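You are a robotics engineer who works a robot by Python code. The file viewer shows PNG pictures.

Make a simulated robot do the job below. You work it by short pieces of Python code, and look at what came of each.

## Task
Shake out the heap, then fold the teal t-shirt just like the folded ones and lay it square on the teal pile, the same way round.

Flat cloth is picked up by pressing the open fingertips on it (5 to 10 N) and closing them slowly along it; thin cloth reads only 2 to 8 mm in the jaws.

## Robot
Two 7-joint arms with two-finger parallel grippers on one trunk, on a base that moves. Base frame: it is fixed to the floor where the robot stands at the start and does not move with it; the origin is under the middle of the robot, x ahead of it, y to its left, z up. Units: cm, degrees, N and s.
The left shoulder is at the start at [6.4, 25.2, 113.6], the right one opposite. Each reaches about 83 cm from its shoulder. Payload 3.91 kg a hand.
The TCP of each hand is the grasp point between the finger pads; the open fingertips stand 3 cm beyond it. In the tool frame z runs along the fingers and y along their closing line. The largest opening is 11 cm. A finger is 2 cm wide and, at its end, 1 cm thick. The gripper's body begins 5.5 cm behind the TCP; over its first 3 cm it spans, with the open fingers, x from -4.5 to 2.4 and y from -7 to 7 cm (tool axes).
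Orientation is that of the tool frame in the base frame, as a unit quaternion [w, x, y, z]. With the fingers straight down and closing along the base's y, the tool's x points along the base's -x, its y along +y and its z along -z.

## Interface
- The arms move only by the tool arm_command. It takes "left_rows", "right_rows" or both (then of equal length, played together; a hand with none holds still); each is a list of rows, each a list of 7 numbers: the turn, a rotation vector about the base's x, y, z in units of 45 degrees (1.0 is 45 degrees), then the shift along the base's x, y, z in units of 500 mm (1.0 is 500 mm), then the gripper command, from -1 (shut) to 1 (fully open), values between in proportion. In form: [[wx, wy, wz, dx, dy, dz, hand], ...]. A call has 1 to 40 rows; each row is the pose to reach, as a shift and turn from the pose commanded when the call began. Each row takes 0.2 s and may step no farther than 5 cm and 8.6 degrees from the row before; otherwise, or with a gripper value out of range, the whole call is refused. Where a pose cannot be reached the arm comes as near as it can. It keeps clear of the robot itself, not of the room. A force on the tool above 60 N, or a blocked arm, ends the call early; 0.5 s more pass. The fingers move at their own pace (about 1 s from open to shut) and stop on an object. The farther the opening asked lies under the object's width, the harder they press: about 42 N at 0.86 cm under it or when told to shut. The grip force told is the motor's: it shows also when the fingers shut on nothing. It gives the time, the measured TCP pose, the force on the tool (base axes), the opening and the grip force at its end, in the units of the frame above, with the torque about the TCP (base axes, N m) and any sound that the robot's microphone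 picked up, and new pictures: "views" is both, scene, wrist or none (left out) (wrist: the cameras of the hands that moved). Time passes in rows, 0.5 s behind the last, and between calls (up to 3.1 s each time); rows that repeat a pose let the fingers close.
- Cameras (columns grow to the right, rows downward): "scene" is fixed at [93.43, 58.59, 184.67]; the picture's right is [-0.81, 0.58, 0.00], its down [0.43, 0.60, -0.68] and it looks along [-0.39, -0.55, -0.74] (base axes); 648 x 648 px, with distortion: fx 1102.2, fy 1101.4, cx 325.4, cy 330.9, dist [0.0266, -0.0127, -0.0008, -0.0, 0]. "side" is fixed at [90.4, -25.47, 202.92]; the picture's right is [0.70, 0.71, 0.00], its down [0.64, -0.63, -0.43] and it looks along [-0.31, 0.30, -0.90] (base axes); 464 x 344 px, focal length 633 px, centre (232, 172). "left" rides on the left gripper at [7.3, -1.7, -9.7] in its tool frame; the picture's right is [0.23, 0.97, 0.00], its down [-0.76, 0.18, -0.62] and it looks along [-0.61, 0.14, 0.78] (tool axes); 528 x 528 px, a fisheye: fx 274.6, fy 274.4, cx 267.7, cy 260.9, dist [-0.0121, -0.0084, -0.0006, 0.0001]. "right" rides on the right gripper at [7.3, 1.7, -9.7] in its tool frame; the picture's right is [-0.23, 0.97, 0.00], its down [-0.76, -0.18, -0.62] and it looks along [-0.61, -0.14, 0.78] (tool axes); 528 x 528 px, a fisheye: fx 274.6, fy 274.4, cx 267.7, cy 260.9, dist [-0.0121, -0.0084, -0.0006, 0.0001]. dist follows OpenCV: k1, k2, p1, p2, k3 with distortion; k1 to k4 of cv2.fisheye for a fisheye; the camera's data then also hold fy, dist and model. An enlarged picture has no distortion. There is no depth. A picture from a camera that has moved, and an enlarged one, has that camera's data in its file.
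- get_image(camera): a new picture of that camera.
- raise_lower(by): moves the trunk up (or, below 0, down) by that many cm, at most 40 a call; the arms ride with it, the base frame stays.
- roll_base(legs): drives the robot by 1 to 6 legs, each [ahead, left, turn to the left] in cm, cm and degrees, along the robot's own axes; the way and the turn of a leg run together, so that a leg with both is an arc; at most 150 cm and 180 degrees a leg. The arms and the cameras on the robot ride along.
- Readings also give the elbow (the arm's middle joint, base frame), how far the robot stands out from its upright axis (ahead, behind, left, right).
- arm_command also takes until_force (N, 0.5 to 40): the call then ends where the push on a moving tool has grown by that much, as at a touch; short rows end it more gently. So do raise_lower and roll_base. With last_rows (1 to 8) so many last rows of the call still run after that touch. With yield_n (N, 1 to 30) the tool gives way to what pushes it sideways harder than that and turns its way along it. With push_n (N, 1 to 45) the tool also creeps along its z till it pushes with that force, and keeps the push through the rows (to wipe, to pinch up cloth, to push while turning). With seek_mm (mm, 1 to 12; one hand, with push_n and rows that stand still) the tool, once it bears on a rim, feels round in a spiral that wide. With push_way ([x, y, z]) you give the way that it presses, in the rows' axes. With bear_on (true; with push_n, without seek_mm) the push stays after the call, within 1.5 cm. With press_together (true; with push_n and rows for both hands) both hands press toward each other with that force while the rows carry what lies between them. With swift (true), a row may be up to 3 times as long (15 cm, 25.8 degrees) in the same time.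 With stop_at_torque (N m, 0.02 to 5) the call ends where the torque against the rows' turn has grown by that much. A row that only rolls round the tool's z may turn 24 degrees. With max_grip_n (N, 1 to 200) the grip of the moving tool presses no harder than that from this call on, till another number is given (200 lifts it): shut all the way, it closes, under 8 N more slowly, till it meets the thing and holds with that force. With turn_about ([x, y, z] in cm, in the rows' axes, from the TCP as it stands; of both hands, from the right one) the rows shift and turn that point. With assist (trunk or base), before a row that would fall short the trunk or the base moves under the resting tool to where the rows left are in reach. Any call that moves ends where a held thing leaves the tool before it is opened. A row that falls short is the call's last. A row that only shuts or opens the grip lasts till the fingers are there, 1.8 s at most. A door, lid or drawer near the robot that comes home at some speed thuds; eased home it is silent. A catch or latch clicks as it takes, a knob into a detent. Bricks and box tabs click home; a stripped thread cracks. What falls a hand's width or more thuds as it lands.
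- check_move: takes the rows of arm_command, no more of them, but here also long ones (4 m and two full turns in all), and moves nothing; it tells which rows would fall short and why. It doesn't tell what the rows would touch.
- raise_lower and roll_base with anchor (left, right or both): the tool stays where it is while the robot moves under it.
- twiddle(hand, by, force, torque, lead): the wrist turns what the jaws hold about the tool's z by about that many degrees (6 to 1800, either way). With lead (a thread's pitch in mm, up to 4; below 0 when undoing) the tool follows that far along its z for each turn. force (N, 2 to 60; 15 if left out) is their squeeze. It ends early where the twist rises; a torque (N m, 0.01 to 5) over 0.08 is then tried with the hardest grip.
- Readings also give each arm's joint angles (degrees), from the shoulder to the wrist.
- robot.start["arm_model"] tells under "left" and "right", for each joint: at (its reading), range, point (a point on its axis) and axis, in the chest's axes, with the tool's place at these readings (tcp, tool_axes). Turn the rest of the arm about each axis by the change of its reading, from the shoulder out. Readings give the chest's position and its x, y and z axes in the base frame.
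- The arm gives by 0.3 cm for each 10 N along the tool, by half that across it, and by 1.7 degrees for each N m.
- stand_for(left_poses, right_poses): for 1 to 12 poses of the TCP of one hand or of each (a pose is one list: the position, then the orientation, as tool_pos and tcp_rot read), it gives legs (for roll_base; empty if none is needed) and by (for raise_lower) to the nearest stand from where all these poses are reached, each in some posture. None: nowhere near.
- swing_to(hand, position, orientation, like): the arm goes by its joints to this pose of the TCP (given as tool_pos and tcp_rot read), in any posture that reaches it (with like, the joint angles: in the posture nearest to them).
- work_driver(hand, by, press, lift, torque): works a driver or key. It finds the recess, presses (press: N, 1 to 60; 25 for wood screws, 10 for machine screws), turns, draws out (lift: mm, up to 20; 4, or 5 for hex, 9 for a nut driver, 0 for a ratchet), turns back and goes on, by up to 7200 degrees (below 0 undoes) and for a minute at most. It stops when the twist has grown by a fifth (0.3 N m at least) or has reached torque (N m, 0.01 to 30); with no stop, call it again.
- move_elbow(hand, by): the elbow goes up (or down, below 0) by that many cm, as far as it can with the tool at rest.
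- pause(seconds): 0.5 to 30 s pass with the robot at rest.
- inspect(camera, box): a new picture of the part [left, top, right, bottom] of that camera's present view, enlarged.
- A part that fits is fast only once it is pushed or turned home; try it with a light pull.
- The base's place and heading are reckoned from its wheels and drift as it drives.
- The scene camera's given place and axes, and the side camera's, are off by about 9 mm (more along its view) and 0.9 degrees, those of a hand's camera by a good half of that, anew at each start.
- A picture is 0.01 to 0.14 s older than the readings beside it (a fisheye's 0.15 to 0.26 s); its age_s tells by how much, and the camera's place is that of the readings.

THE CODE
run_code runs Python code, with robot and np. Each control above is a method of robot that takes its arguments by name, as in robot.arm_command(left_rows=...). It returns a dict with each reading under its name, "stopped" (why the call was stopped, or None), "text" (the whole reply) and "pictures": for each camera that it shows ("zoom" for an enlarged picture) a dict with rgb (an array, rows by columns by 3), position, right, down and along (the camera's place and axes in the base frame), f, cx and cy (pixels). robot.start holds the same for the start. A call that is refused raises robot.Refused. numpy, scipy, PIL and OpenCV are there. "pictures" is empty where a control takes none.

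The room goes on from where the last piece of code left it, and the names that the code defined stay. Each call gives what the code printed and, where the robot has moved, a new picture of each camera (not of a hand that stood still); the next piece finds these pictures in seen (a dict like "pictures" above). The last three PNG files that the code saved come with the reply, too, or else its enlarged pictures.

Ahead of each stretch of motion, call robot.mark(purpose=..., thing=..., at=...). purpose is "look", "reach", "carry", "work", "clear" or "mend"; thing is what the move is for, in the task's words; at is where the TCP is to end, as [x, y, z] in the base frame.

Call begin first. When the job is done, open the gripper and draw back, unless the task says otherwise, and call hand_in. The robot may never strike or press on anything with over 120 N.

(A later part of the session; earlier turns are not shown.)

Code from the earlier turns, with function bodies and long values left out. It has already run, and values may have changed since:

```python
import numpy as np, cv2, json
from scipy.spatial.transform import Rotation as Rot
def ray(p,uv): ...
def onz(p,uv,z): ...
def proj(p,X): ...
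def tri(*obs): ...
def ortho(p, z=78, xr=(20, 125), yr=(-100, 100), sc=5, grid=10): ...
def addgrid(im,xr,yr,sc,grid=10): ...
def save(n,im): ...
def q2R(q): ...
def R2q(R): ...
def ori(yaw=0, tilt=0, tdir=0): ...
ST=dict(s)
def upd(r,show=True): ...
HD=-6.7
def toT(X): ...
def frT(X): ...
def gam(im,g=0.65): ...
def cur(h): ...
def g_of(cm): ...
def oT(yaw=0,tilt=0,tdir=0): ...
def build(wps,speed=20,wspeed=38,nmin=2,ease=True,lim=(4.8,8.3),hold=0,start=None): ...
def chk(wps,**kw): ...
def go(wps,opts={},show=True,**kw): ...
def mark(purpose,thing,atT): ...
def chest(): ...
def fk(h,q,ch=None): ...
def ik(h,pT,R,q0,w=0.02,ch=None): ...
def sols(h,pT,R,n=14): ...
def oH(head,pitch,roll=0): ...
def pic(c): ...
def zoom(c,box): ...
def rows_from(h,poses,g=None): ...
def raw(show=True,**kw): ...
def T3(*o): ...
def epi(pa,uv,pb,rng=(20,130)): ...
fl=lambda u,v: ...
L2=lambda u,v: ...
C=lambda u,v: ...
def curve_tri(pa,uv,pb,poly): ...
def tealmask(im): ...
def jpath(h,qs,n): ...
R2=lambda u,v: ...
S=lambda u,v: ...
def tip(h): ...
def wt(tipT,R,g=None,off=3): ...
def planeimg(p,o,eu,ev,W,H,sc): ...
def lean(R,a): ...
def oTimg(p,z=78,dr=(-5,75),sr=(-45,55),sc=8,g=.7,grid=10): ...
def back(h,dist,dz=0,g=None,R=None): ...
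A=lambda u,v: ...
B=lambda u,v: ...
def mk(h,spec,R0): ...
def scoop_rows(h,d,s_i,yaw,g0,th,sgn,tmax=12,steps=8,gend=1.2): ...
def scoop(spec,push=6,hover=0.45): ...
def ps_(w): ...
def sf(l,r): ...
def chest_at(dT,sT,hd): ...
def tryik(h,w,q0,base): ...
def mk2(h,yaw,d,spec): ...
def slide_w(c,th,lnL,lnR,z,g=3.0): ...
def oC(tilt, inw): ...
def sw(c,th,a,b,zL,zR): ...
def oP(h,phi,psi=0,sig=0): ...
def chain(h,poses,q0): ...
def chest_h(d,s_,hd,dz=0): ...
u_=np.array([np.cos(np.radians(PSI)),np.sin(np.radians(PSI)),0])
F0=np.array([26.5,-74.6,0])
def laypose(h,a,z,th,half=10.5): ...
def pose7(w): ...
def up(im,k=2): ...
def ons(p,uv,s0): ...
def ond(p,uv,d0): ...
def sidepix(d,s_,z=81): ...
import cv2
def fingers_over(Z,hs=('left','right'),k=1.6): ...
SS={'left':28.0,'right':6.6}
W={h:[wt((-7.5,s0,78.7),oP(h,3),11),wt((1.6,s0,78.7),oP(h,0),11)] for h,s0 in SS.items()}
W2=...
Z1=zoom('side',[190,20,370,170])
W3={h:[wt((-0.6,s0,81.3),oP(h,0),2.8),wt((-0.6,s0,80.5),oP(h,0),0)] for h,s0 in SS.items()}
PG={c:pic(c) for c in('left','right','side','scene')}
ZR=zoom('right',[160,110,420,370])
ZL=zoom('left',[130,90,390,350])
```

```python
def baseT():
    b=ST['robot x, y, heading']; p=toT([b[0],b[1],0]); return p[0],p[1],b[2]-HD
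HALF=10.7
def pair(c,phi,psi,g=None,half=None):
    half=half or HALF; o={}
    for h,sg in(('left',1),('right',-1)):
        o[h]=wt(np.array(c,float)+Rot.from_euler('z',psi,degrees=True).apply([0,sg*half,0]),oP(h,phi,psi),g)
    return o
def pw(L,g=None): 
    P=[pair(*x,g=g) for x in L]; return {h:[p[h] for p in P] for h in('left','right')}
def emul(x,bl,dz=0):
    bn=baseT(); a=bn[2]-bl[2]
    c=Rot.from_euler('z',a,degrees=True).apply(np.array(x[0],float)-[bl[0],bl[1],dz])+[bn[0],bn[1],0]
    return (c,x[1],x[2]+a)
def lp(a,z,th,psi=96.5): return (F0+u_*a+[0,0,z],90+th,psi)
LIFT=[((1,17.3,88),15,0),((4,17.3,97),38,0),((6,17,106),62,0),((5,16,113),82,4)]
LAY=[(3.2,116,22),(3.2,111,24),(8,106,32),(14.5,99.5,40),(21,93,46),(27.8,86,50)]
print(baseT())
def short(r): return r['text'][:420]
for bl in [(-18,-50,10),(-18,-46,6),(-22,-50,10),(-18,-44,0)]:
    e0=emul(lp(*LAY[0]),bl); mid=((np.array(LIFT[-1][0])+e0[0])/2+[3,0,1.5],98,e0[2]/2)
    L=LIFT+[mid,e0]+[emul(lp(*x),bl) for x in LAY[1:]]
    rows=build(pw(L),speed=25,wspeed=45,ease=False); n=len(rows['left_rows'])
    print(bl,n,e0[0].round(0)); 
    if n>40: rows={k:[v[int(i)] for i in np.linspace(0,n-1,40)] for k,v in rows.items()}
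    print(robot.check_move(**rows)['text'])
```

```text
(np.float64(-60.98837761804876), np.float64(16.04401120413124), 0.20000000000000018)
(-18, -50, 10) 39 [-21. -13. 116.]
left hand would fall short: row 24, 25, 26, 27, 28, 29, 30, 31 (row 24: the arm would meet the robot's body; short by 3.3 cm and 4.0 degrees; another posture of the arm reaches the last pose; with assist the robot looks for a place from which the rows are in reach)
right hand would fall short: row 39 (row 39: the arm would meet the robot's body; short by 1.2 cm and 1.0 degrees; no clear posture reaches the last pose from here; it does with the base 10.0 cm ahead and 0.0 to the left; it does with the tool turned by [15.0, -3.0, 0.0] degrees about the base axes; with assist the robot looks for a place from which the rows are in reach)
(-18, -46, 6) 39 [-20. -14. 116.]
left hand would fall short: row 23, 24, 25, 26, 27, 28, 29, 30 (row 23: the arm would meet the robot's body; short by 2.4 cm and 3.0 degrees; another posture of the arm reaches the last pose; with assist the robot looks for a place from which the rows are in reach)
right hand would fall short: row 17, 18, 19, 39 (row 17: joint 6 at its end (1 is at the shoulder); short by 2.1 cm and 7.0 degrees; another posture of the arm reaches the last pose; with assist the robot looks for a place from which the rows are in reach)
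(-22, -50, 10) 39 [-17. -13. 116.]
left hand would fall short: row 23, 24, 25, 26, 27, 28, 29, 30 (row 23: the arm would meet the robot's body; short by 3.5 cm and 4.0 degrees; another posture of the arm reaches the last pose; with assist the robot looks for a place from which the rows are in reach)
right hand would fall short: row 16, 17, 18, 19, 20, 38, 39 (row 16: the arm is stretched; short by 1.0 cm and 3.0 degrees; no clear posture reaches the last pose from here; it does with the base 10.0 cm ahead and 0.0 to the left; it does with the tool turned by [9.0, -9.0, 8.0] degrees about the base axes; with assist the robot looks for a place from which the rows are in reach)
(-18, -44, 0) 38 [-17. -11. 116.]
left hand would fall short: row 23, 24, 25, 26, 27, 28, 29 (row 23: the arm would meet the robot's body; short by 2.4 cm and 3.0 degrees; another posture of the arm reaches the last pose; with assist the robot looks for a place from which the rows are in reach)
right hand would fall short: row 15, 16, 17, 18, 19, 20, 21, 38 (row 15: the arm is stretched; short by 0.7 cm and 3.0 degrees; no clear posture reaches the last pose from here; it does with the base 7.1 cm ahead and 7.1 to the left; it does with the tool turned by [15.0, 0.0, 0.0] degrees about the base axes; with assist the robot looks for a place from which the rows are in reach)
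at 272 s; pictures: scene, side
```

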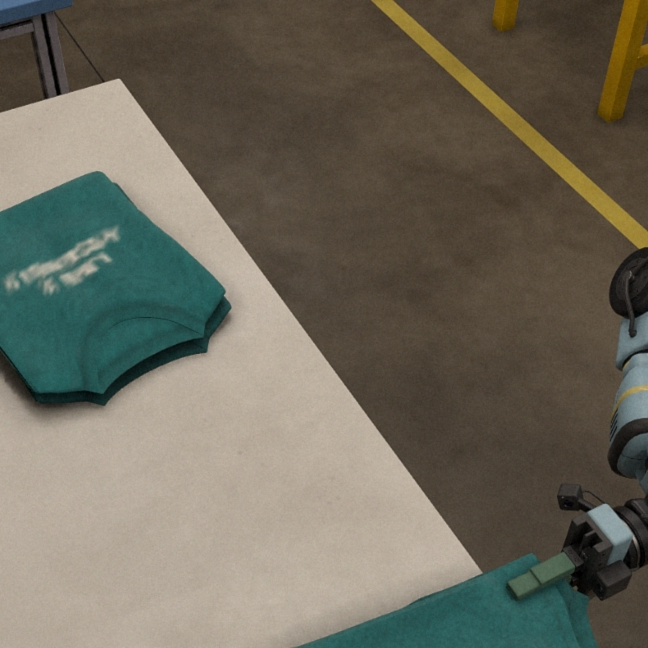

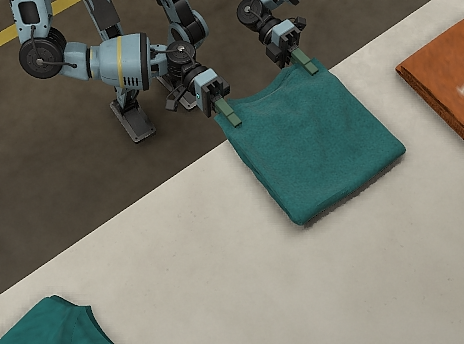

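```python
LIFT=[((0,17.3,88),15,0),((1,17.3,97),38,0),((0,16,106),60,2),((-3,14,113),78,10)]
def test(L,label):
    rows=build(pw(L),speed=25,wspeed=45,ease=False); n=len(rows['left_rows'])
    idx=np.arange(n)
    if n>40: idx=np.linspace(0,n-1,40).astype(int); rows={k:[v[i] for i in idx] for k,v in rows.items()}
    t=robot.check_move(**rows)['text']; 
    import re
    print(label,n,[re.sub(r'; (another|no clear|with assist).*','',x) for x in t.split('\n')])
for bl,dz in [((-18,-46,6),10),((-18,-48,10),10),((-18,-42,0),10)]:
    e0=emul(lp(*LAY[0]),bl,dz); mid=((np.array(LIFT[-1][0])+e0[0])/2+[2,0,1.5],92,e0[2]/2+5)
    test(LIFT+[mid,e0]+[emul(lp(*x),bl,dz) for x in LAY[1:]],('up',bl))
LAY2=[(2.7,116,15),(2.7,111,17),(8,106,27),(14.5,99.5,38),(21,93,48),(27.8,86,60)]
for b1,b2 in [((-20,-60,0),(-20,-32,0)),((-20,-58,6),(-20,-36,6)),((-20,-62,6),(-20,-38,6))]:
    e0=emul(lp(*LAY2[0]),b1); mid=((np.array(LIFT[-1][0])+e0[0])/2+[2,0,1.5],92,e0[2]/2+5)
    test(LIFT+[mid,e0]+[emul(lp(*x),b1) for x in LAY2[1:5]]+[emul(lp(*x),b2) for x in LAY2[4:]],('two',b1,b2))
```

```text
('up', (-18, -46, 6)) 36 ["left hand would fall short: row 21, 22, 23, 24, 25, 26, 27 (row 21: the arm would meet the robot's body; short by 3.1 cm and 4.0 degrees", "right hand would fall short: row 36 (row 36: the arm would meet the robot's body; short by 1.2 cm and 0.0 degrees; the last pose is in reach with the trunk moved by -10.0 cm"]
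('up', (-18, -48, 10)) 37 ["left hand would fall short: row 21, 22, 23, 24, 25, 26, 27, 28 (row 21: the arm would meet the robot's body; short by 1.2 cm and 2.0 degrees"]
('up', (-18, -42, 0)) 34 ["left hand would fall short: row 20, 21, 22, 23, 24, 25, 26 (row 20: the arm would meet the robot's body; short by 3.5 cm and 5.0 degrees", "right hand would fall short: row 34 (row 34: the arm would meet the robot's body; short by 1.0 cm and 0.0 degrees; the last pose is in reach with the trunk moved by -5.0 cm"]
('two', (-20, -60, 0), (-20, -32, 0)) 52 ["right hand would fall short: row 28, 29, 30, 31, 32, 33, 34 (row 28: the arm would meet the robot's body; short by 1.1 cm and 1.0 degrees"]
('two', (-20, -58, 6), (-20, -36, 6)) 49 ["right hand would fall short: row 31, 32, 33 (row 31: the arm would meet the robot's body; short by 0.9 cm and 1.0 degrees"]
('two', (-20, -62, 6), (-20, -38, 6)) 49 ["right hand would fall short: row 30, 31, 32, 33, 34 (row 30: the arm would meet the robot's body; short by 3.6 cm and 3.0 degrees"]
at 272 s; pictures: scene, side
```

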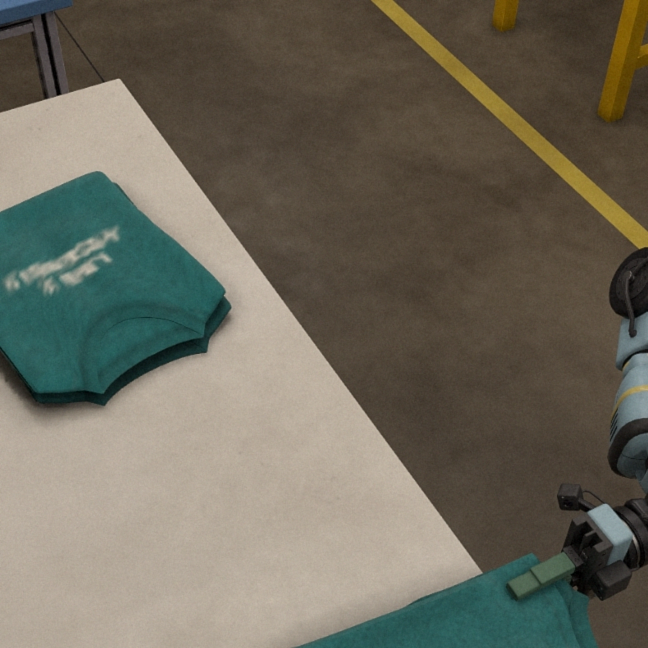

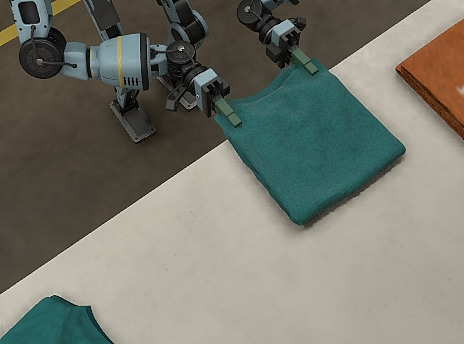

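```python
LAY2=[(2.7,116,15),(2.7,111,17),(8,106,25),(15,99.5,34),(21,93,47),(27.8,86,60)]
for b1,b2 in [((-20,-58,6),(-20,-35,6)),((-20,-59,0),(-20,-32,0)),((-20,-60,8),(-20,-36,8))]:
    e0=emul(lp(*LAY2[0]),b1); mid=((np.array(LIFT[-1][0])+e0[0])/2+[2,0,1.5],92,e0[2]/2+5)
    test(LIFT+[mid,e0]+[emul(lp(*x),b1) for x in LAY2[1:4]]+[emul(lp(*x),b2) for x in LAY2[3:]+[(31,86,60),(38,91,60)]],('two',b1,b2)); print(e0,mid)
```

```text
('two', (-20, -58, 6), (-20, -35, 6)) 53 ["left hand would fall short: row 33 (row 33: the arm would meet the robot's body; short by 1.1 cm and 0.0 degrees", "right hand would fall short: row 40 (row 40: the arm would meet the robot's body; short by 4.3 cm and 0.0 degrees"]
(array([-16.53114661,  -2.47312372, 116.        ]), 105, 90.7) (array([ -7.7655733 ,   5.76343814, 116.        ]), 92, 50.35)
('two', (-20, -59, 0), (-20, -32, 0)) 55 ["right hand would fall short: row 27, 40 (row 27: the arm would meet the robot's body; short by 1.9 cm and 2.0 degrees"]
(array([-14.84261096,   3.27535503, 116.        ]), 105, 96.7) (array([ -6.92130548,   8.63767751, 116.        ]), 92, 53.35)
('two', (-20, -60, 8), (-20, -36, 8)) 53 ["left hand would fall short: row 33 (row 33: the arm would meet the robot's body; short by 1.2 cm and 0.0 degrees", "right hand would fall short: row 40 (row 40: the arm would meet the robot's body; short by 4.1 cm and 0.0 degrees"]
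(array([-16.9330363 ,  -2.03188289, 116.        ]), 105, 88.7) (array([ -7.96651815,   5.98405856, 116.        ]), 92, 49.35)
at 272 s; pictures: scene, side
```

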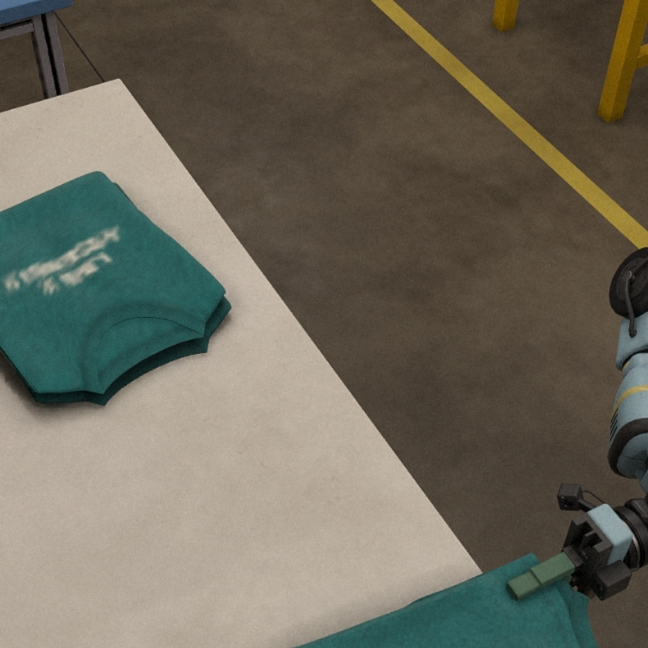

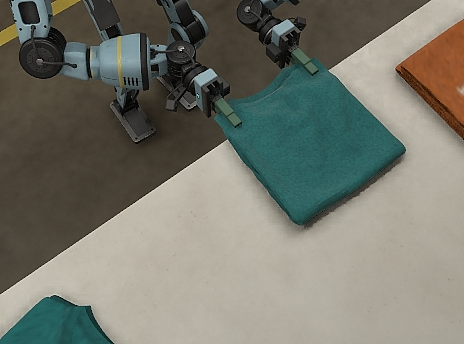

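```python
b1=(-20,-57.5,3)
e0=emul(lp(*LAY2[0]),b1); mid=((np.array(LIFT[-1][0])+e0[0])/2+[2,0,1.5],92,e0[2]/2+5)
L=LIFT+[mid,e0]; test(L,'lift')
W=pw(L); rows=build(W,speed=16,wspeed=32); print(len(rows['left_rows']))
# distance between the tips along the path
ds=[]
for a,b in zip(rows['left_rows'],rows['right_rows']):
    P=[]
    for h,x in(('left',a),('right',b)):
        p,R=cur(h); P.append(p+np.array(x[3:6])*50+(Rot.from_rotvec(np.array(x[:3])*45,degrees=True)*R).apply([0,0,1]))
    ds.append(np.linalg.norm(P[0]-P[1]))
print(np.round(ds,2))
```

```text
lift 23 ['every row is in reach']
27
[21.45 21.43 21.41 21.39 21.4  21.4  21.4  21.4  21.4  21.4  21.42 21.46
 21.4  21.22 21.05 20.97 21.01 21.15 21.33 21.44 21.49 21.46 21.39 21.31
 21.28 21.35 21.4 ]
at 272 s; pictures: scene, side
```

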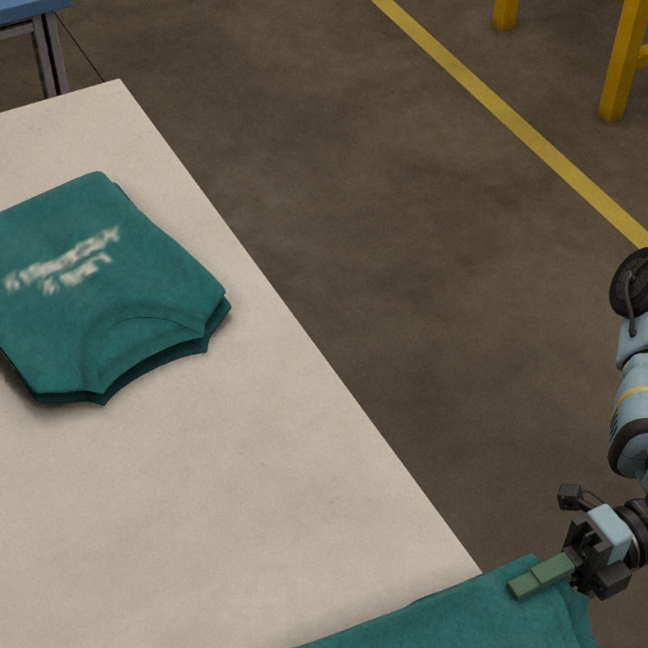

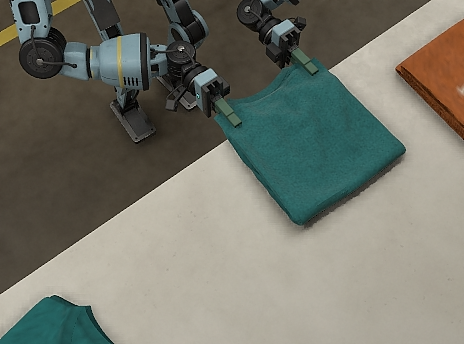

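```python
REF={'scene':pic('scene'),'side':pic('side'),'zscene':zoom('scene',[0,140,290,430]),'zside':zoom('side',[0,254,121,344])}
mark('carry','teal t-shirt',W['left'][-1][0])
r=go(W,speed=16,wspeed=32)
save('a',oTimg(REF['zscene'],z=84,dr=(0,45),sr=(-85,-30),sc=16,grid=5))
```

```text
stopped: None t 277.3
  left [16.39, 19.57, 118.85] T [-26.3  -0.5 118.8] F [-0.1, 0.5, -0.7] gap 0.77 gf 21.1 J [150.0, -5.8, -83.1, 83.5, 121.2, -81.2, 96.8]
  right [37.74, 18.5, 118.86] T [ -5.    0.9 118.9] F [0.0, 0.2, 0.2] gap 0.74 gf 24.9 J [148.1, 16.4, -101.3, 67.8, 107.5, -110.4, -135.8]
  >> ["left joints allow a turn about the tool's z of: [210.0, -80.0]", "right joints allow a turn about the tool's z of: [320.0, -30.0]"]
at 278 s; pictures: scene, right, left, side, a.png
```

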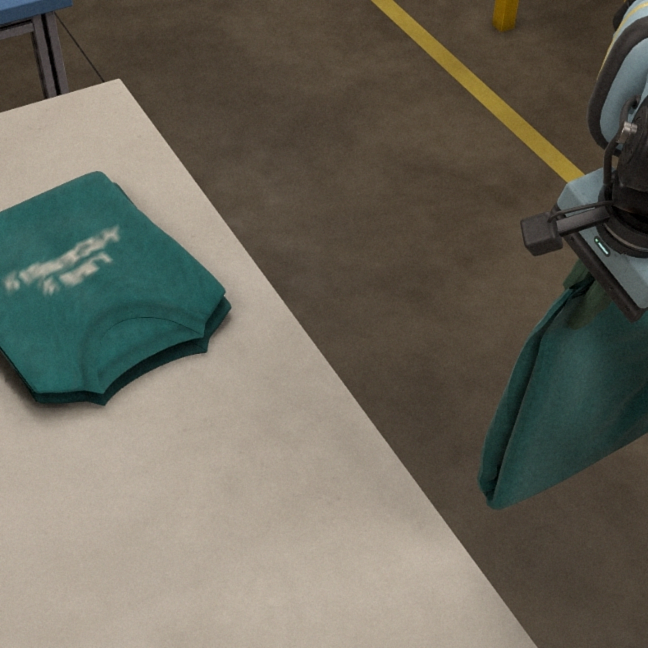

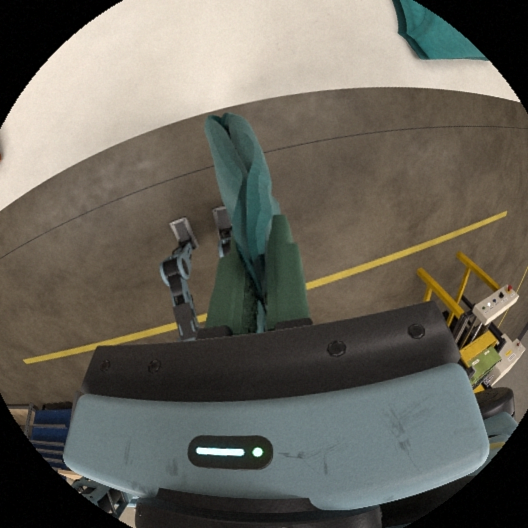

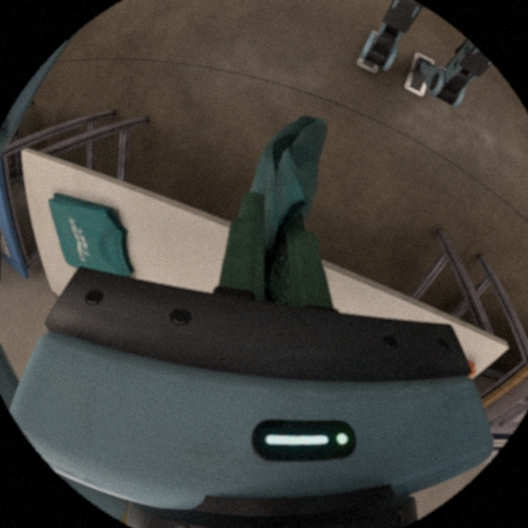

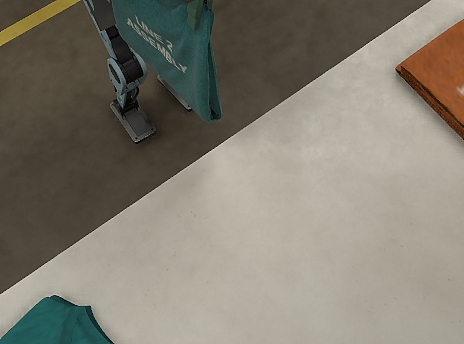

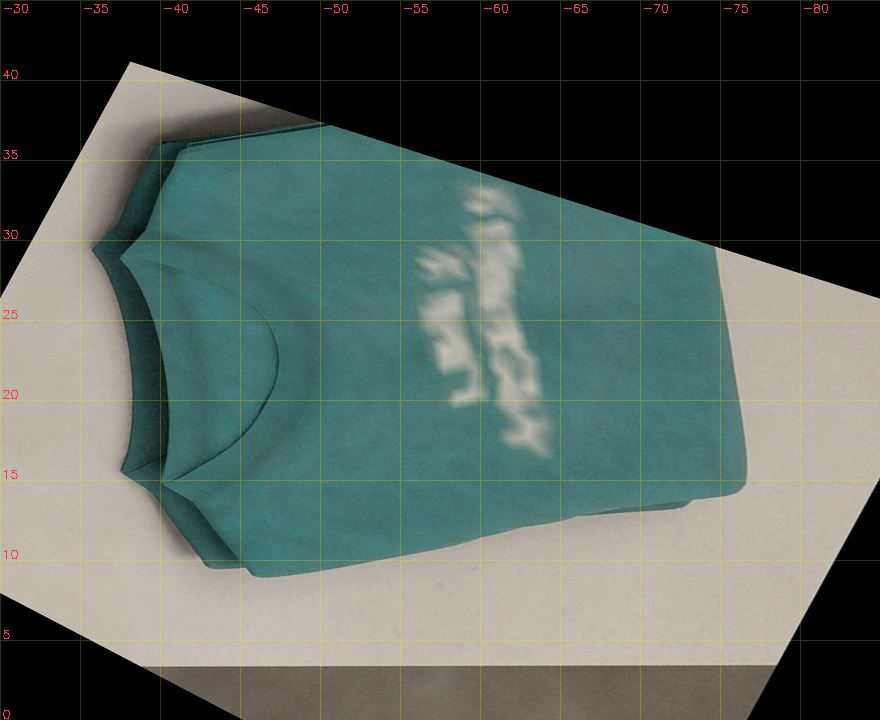

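```python
bn=baseT(); th=b1[2]-bn[2]
D=Rot.from_euler('z',-bn[2]-th/2,degrees=True).apply([b1[0]-bn[0],b1[1]-bn[1],0]); print(D,th)
mark('carry','teal t-shirt',pair(*lp(*LAY2[0]))['left'][0])
r=robot.roll_base(legs=[[float(D[0]),float(D[1]),float(th)]]); upd(r)
r=robot.pause(seconds=0.7); upd(r,False); print(baseT(),tip('left').round(1),tip('right').round(1))
PH={c:pic(c) for c in('left','right','side','scene')}
save('a',PH['left']['rgb']); save('b',PH['right']['rgb'])
```

```text
[ 38.91892755 -74.65980017   0.        ] 2.8
stopped: None t 285.2
  left [49.41, -57.08, 118.86] T [ 15.4 -72.8 118.9] F [0.0, 0.2, -0.6] gap 0.77 gf 22.1 J [150.0, -5.8, -83.1, 83.5, 121.1, -81.1, 97.1]
  right [70.84, -57.14, 118.89] T [ 36.7 -70.3 118.9] F [-0.3, 0.2, 0.4] gap 0.74 gf 25.1 J [148.1, 16.4, -101.3, 67.6, 107.5, -110.5, -135.7]
(np.float64(-20.0400970189226), np.float64(-58.25594314292894), 2.7) [ 15.5 -73.5 116. ] [ 36.9 -71.1 116. ]
at 286 s; pictures: scene, right, left, side, a.png, b.png
```

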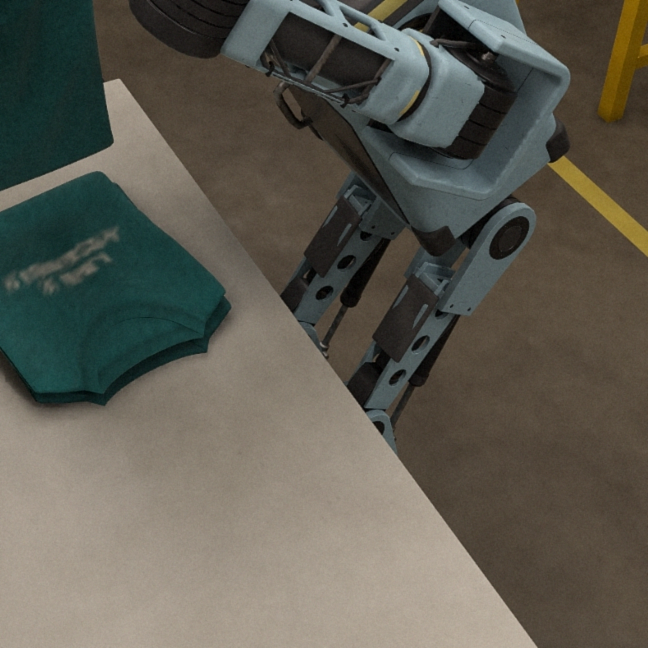

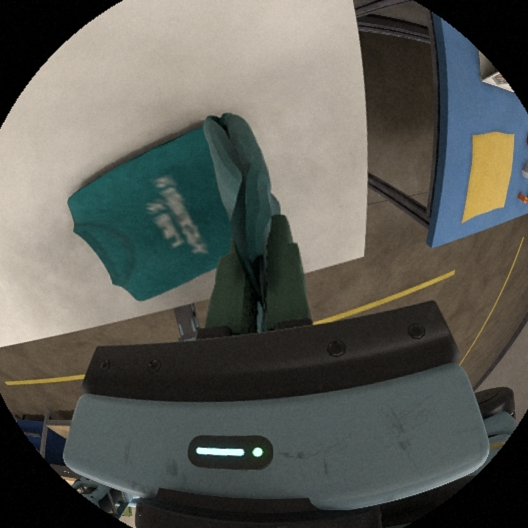

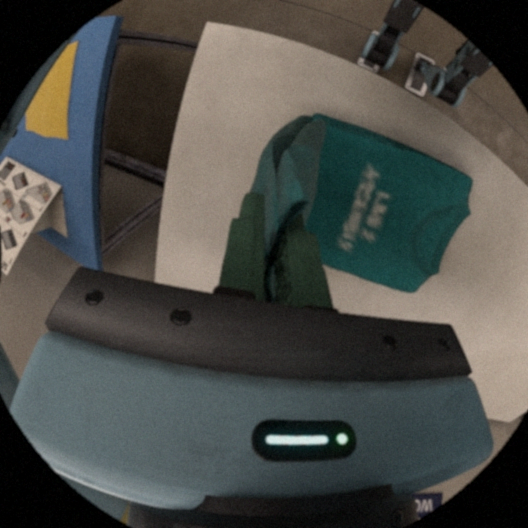

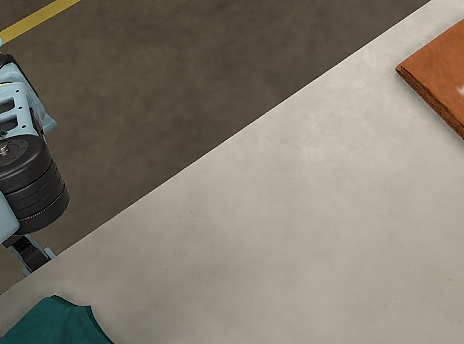

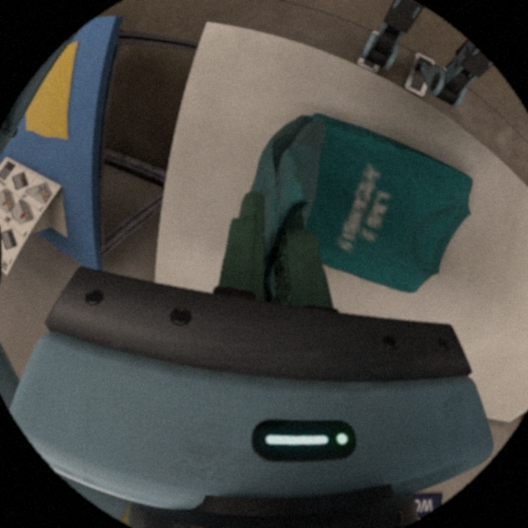

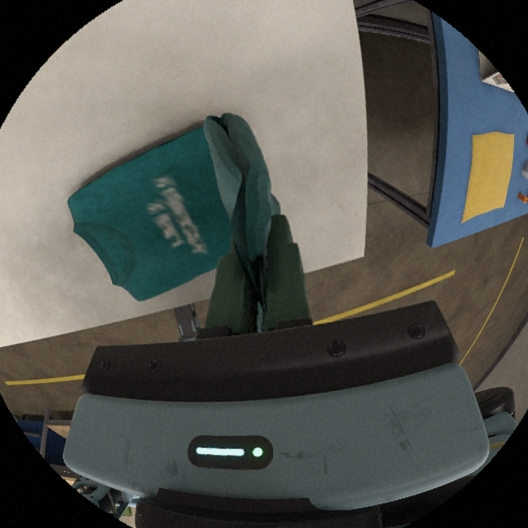

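```python
ZR=zoom('right',[50,95,290,335]); ZL=zoom('left',[250,80,490,320]); ZC=zoom('scene',[0,60,200,260])
a=oTimg(ZR,z=84,dr=(0,48),sr=(-85,-30),sc=14,grid=5); b=oTimg(ZL,z=84,dr=(0,48),sr=(-85,-30),sc=14,grid=5)
save('a',a); save('b',b); save('c',gam(ZC['rgb'],.6))
print(toT(ZR['position']).round(1),toT(ZL['position']).round(1))
```

```text
[ 43.8 -68.7 128.7] [  8.1 -72.7 128.7]
at 286 s; pictures: a.png, b.png, c.png
```

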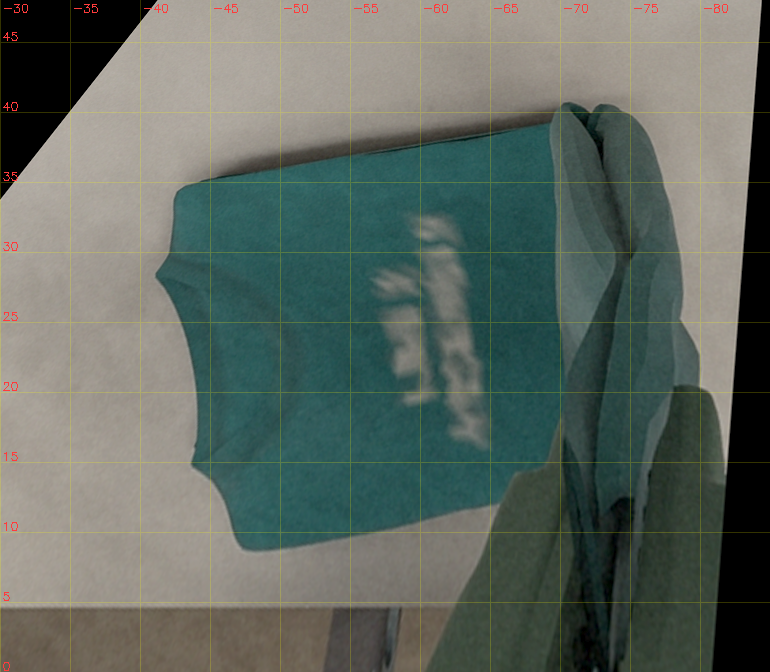

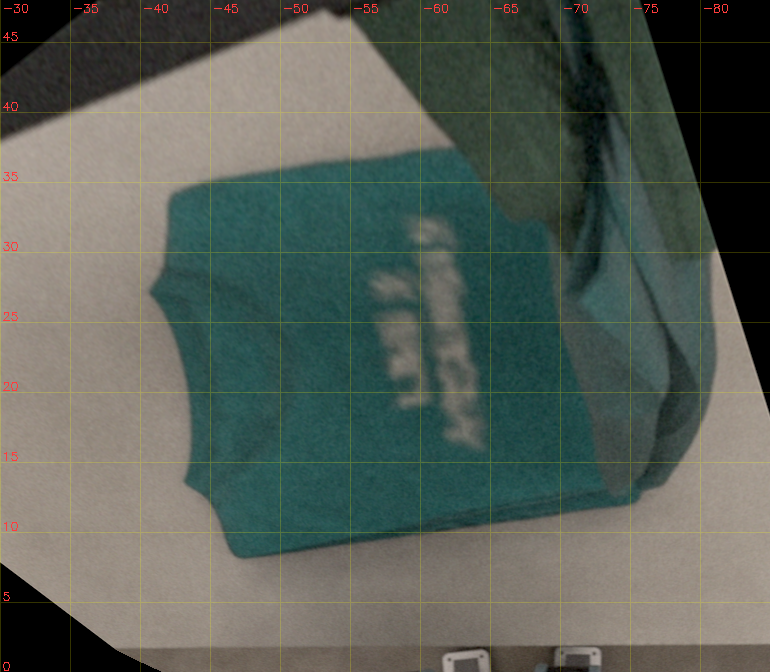

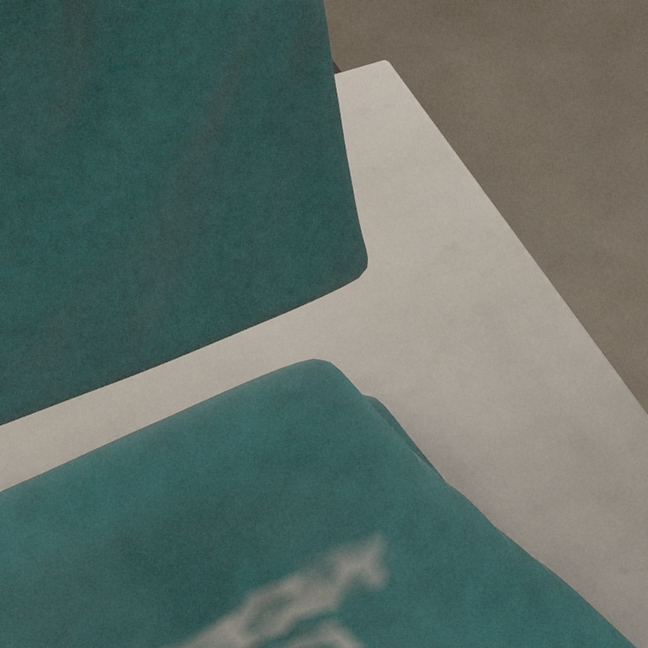

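```python
def mp(p,d,s_,z=84): return (p,proj(p,frT([d,s_,z]))[0])
Zs=REF['zscene']
for n,(pr,pl,ps) in dict(neckN=((14.9,-43.7),(13.6,-43.2),(14.8,-40.1)),neckF=((28.4,-41.1),(27.2,-40.7),(28.9,-37.5)),shN=((8.8,-47.3),(8.3,-46.7),(9.0,-45.8)),shF=((34.7,-42.6),(34.2,-42.2),(35.7,-41.3)),pr=((16,-64.8),(16,-64.4),(16.5,-64.3))).items():
    print(n,'RL',T3(mp(ZR,*pr),mp(ZL,*pl)),'all',T3(mp(ZR,*pr),mp(ZL,*pl),mp(Zs,*ps)))
print('bottom near',T3((ZC,(360,277)),mp(ZL,12.7,-74.2)), 'bottom edge at s',ons(ZC,(0,424),-73.2), ons(ZC,(330,292),-74.6))
print('pile fold near',T3((ZC,(318,360)),mp(ZL,13.3,-75.6)))
PSI=99; u_=np.array([np.cos(np.radians(PSI)),np.sin(np.radians(PSI)),0]); F0=np.array([26.1,-74.1,0])
def lp(a,z,th,psi=97.2): return (F0+u_*a+[0,0,z],90+th,psi)
S1=[(0.4,112.5,15),(2.6,110.2,17),(6.5,107.8,20),(10.7,104.8,24),(16,99.8,30)]
test([lp(*x) for x in S1],'S1')
for b2 in [(-20,-34,2.7),(-20,-31,2.7),(-20,-31,-2)]:
    test([lp(*x) for x in S1]+[emul(lp(*x),b2) for x in [S1[-1],(23.3,91.5,48),(26.7,86.2,62),(30,88,62),(35,92,55)]],b2)
```

```text
neckN RL (array([ 13.8, -42.5,  82.5]), [0.28, 0.28]) all (array([ 13.8, -42.2,  81.9]), [0.45, 0.3, 0.34])
neckF RL (array([ 27.8, -39.9,  82.5]), [0.23, 0.23]) all (array([ 28.1, -39.5,  81.8]), [0.51, 0.26, 0.47])
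shN RL (array([  8.3, -46.8,  83.6]), [0.28, 0.28]) all (array([  8.4, -46.6,  83.3]), [0.36, 0.32, 0.32])
shF RL (array([ 34.5, -42. ,  83.4]), [0.19, 0.19]) all (array([ 34.9, -41.9,  83.2]), [0.45, 0.38, 0.69])
pr RL (array([ 16. , -64.6,  84.1]), [0.2, 0.2]) all (array([ 16.1, -64.6,  83.9]), [0.29, 0.23, 0.31])
bottom near (array([ 12.4, -74.1,  89.3]), [0.26, 0.26]) bottom edge at s [ 29.  -73.2  88.6] [ 14.  -74.6  88.7]
pile fold near (array([ 14. , -75.8,  84.1]), [0.73, 0.73])
S1 6 ['every row is in reach']
(-20, -34, 2.7) 25 ['every row is in reach']
(-20, -31, 2.7) 26 ["left hand would fall short: row 15, 16, 17 (row 15: the arm would meet the robot's body; short by 1.1 cm and 0.0 degrees"]
(-20, -31, -2) 25 ['every row is in reach']
at 286 s; pictures: scene, side
```

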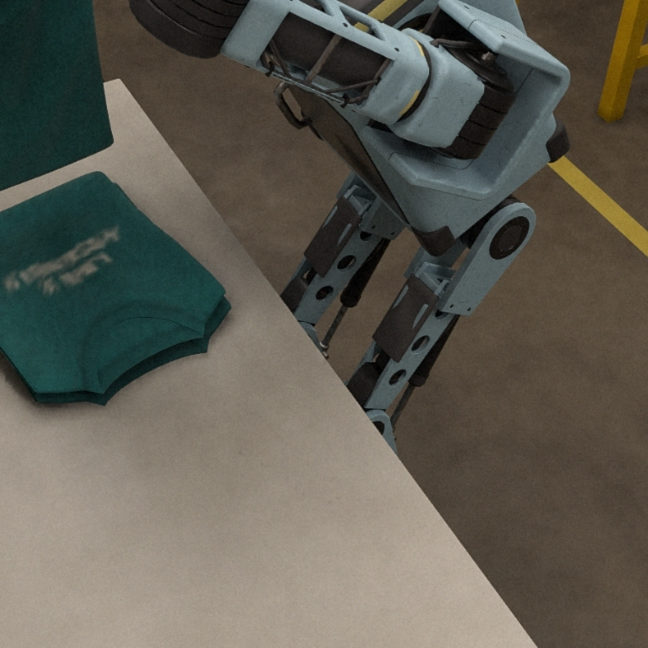

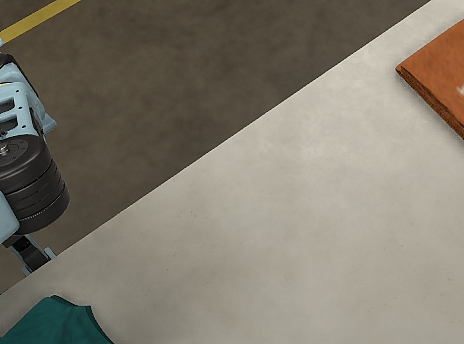

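```python
S1=[(0.6,112.8,15),(2.4,110.6,17),(6.3,108.2,20),(10.5,105.2,24),(16,100.0,30)]
W=pw([lp(*x) for x in S1]); mark('carry','teal t-shirt',W['left'][-1][0])
r=go(W,speed=7)
ZC=zoom('scene',[0,60,260,320]); save('a',gam(ZC['rgb'],.6))
ZR=zoom('right',[30,40,330,340]); ZL=zoom('left',[210,30,510,330]); save('b',gam(ZR['rgb'],.7)); save('c',gam(ZL['rgb'],.7))
```

```text
stopped: None t 290.3
  left [48.53, -42.23, 102.6] T [ 12.8 -58.1 102.6] F [-0.2, -0.2, -0.9] gap 0.77 gf 21.4 J [135.7, 27.4, -97.3, 132.3, 93.1, -51.8, 111.4]
  right [69.9, -42.04, 102.6] T [ 34.  -55.5 102.6] F [0.5, 0.1, 0.5] gap 0.74 gf 25.6 J [136.3, -10.3, -113.2, 59.8, 105.2, -104.1, -122.0]
  >> ["left joints allow a turn about the tool's z of: [280.0, -60.0]", "right joints allow a turn about the tool's z of: [40.0, -50.0]"]
at 292 s; pictures: scene, right, left, side, a.png, b.png, c.png
```

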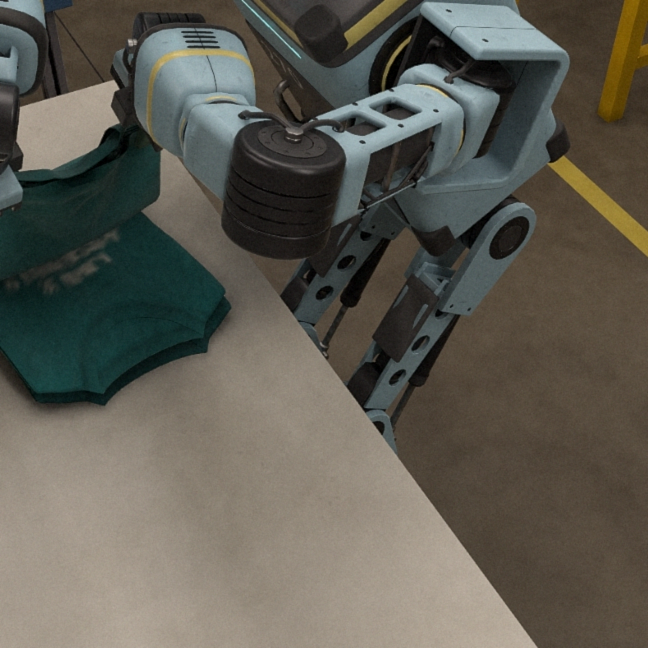

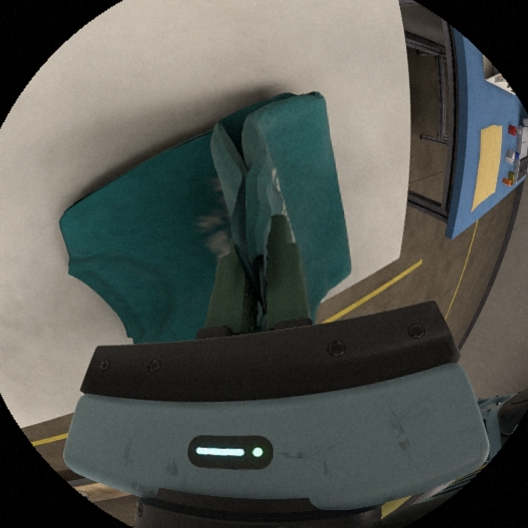

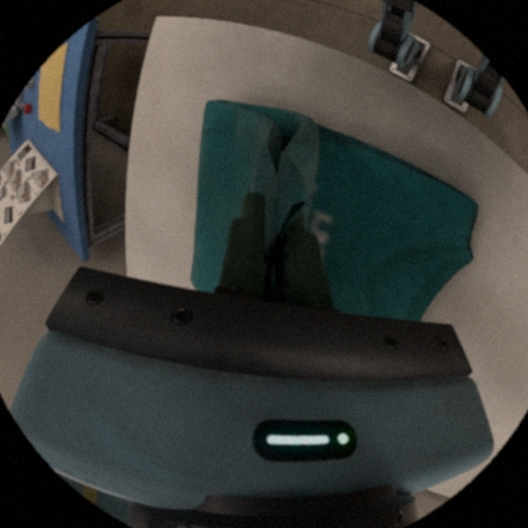

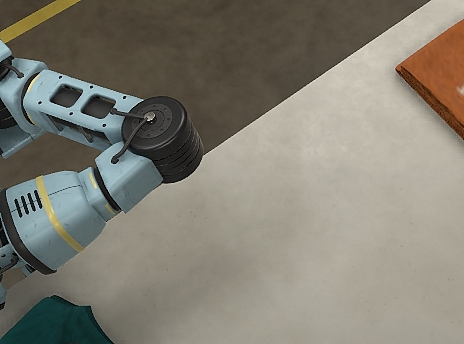

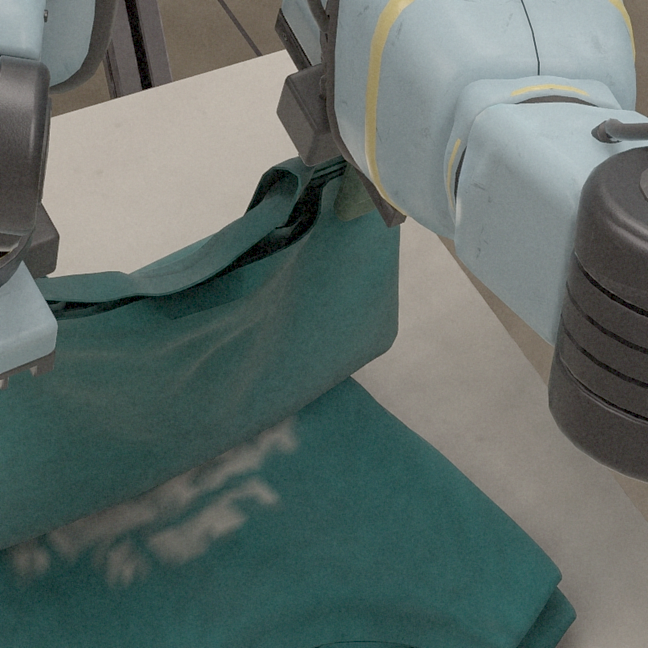

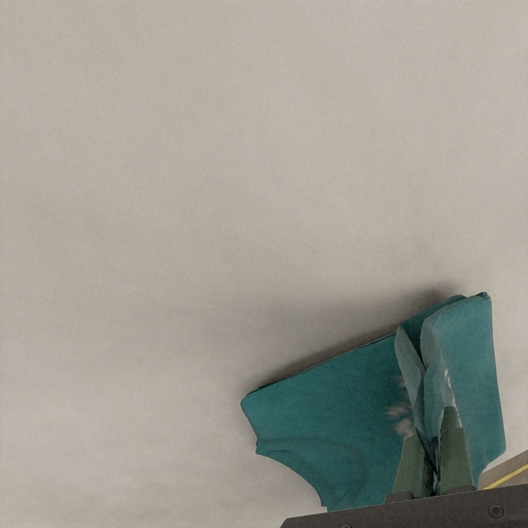

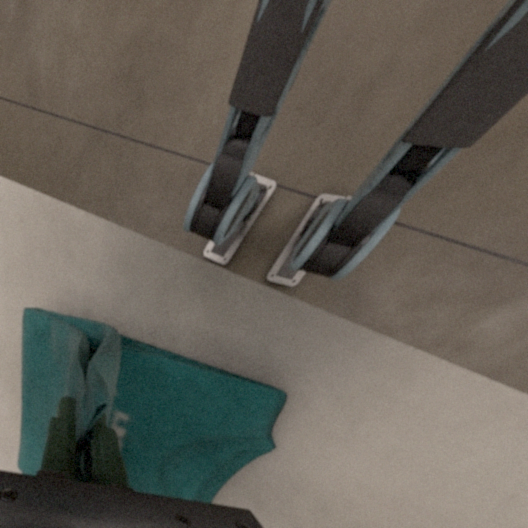

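```python
ZR=zoom('right',[190,70,390,290]); ZL=zoom('left',[170,80,370,300])
def outline(im,dr,sr,sc):
    P=[(13.2,-76.2),(8.4,-46.6),(13.8,-42.3),(28,-39.6),(34.7,-42),(39.5,-72),(13.2,-76.2)]
    pts=np.array([((sr[1]-s_)*sc,(dr[1]-d)*sc) for d,s_ in P]).round().astype(np.int32); im=np.ascontiguousarray(im); cv2.polylines(im,[pts],False,(255,0,0),1); return im
dr,sr=(4,46),(-84,-54)
a=outline(oTimg(ZR,z=85.5,dr=dr,sr=sr,sc=16,grid=5),dr,sr,16); b=outline(oTimg(ZL,z=85.5,dr=dr,sr=sr,sc=16,grid=5),dr,sr,16)
save('a',np.hstack([a,b])); save('b',up(gam(ZR['rgb'],.6),1.5)); print(toT(ZR['position']).round(1),toT(ZL['position']).round(1))
```

```text
[ 40.8 -51.2 111.8] [  5.2 -55.6 111.8]
at 292 s; pictures: a.png, b.png
```

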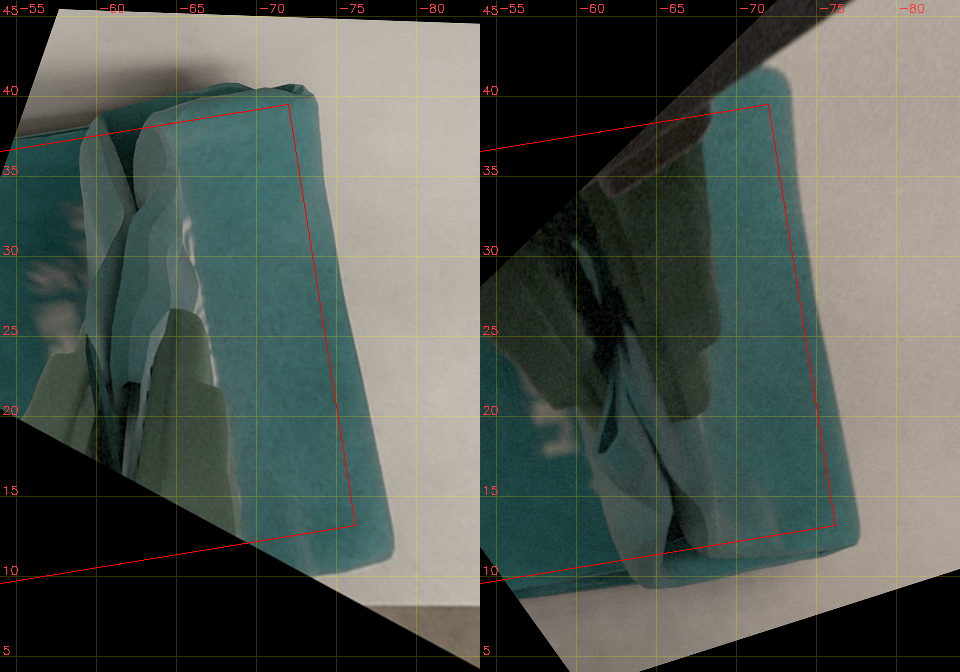

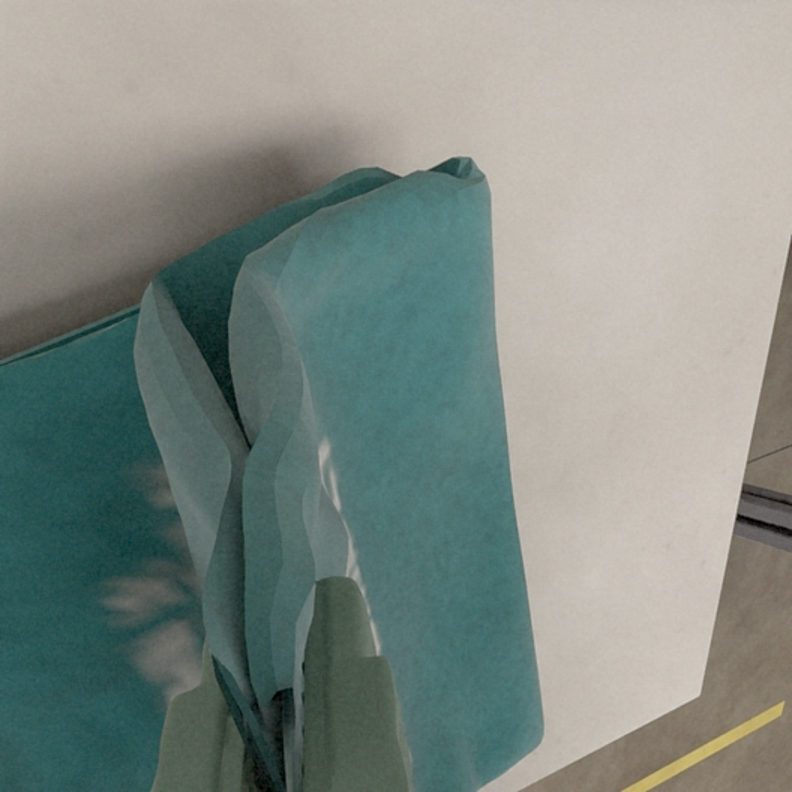

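```python
mark('carry','teal t-shirt',pair(*lp(26.7,86.2,62))['left'][0])
r=robot.roll_base(legs=[[1.1,24.0,0]],anchor='both'); upd(r); print(baseT(),tip('left').round(1),tip('right').round(1))
r=robot.pause(seconds=0.5); upd(r,False)
ZR=zoom('right',[50,70,370,390]); ZL=zoom('left',[180,70,500,390])
dr,sr=(2,46),(-84,-34)
a=outline(oTimg(ZR,z=83.3,dr=dr,sr=sr,sc=14,grid=5),dr,sr,14); b=outline(oTimg(ZL,z=83.3,dr=dr,sr=sr,sc=14,grid=5),dr,sr,14)
save('a',a); save('b',b)
```

```text
stopped: None t 296.3
  left [48.66, -42.34, 102.56] T [ 12.9 -58.2 102.6] F [-0.2, 0.1, -0.5] gap 0.77 gf 22.0 J [134.8, -7.4, -94.7, 102.4, 92.4, -52.3, 117.7]
  right [70.07, -42.07, 102.56] T [ 34.2 -55.5 102.6] F [0.1, 0.2, 0.6] gap 0.74 gf 25.4 J [143.4, 21.3, -118.4, 92.5, 98.9, -98.1, -122.0]
(np.float64(-20.058855487641036), np.float64(-38.21123940054723), 2.6000000000000005) [ 13.1 -59.7 100. ] [ 34.4 -57.  100. ]
at 297 s; pictures: scene, side, a.png, b.png
```

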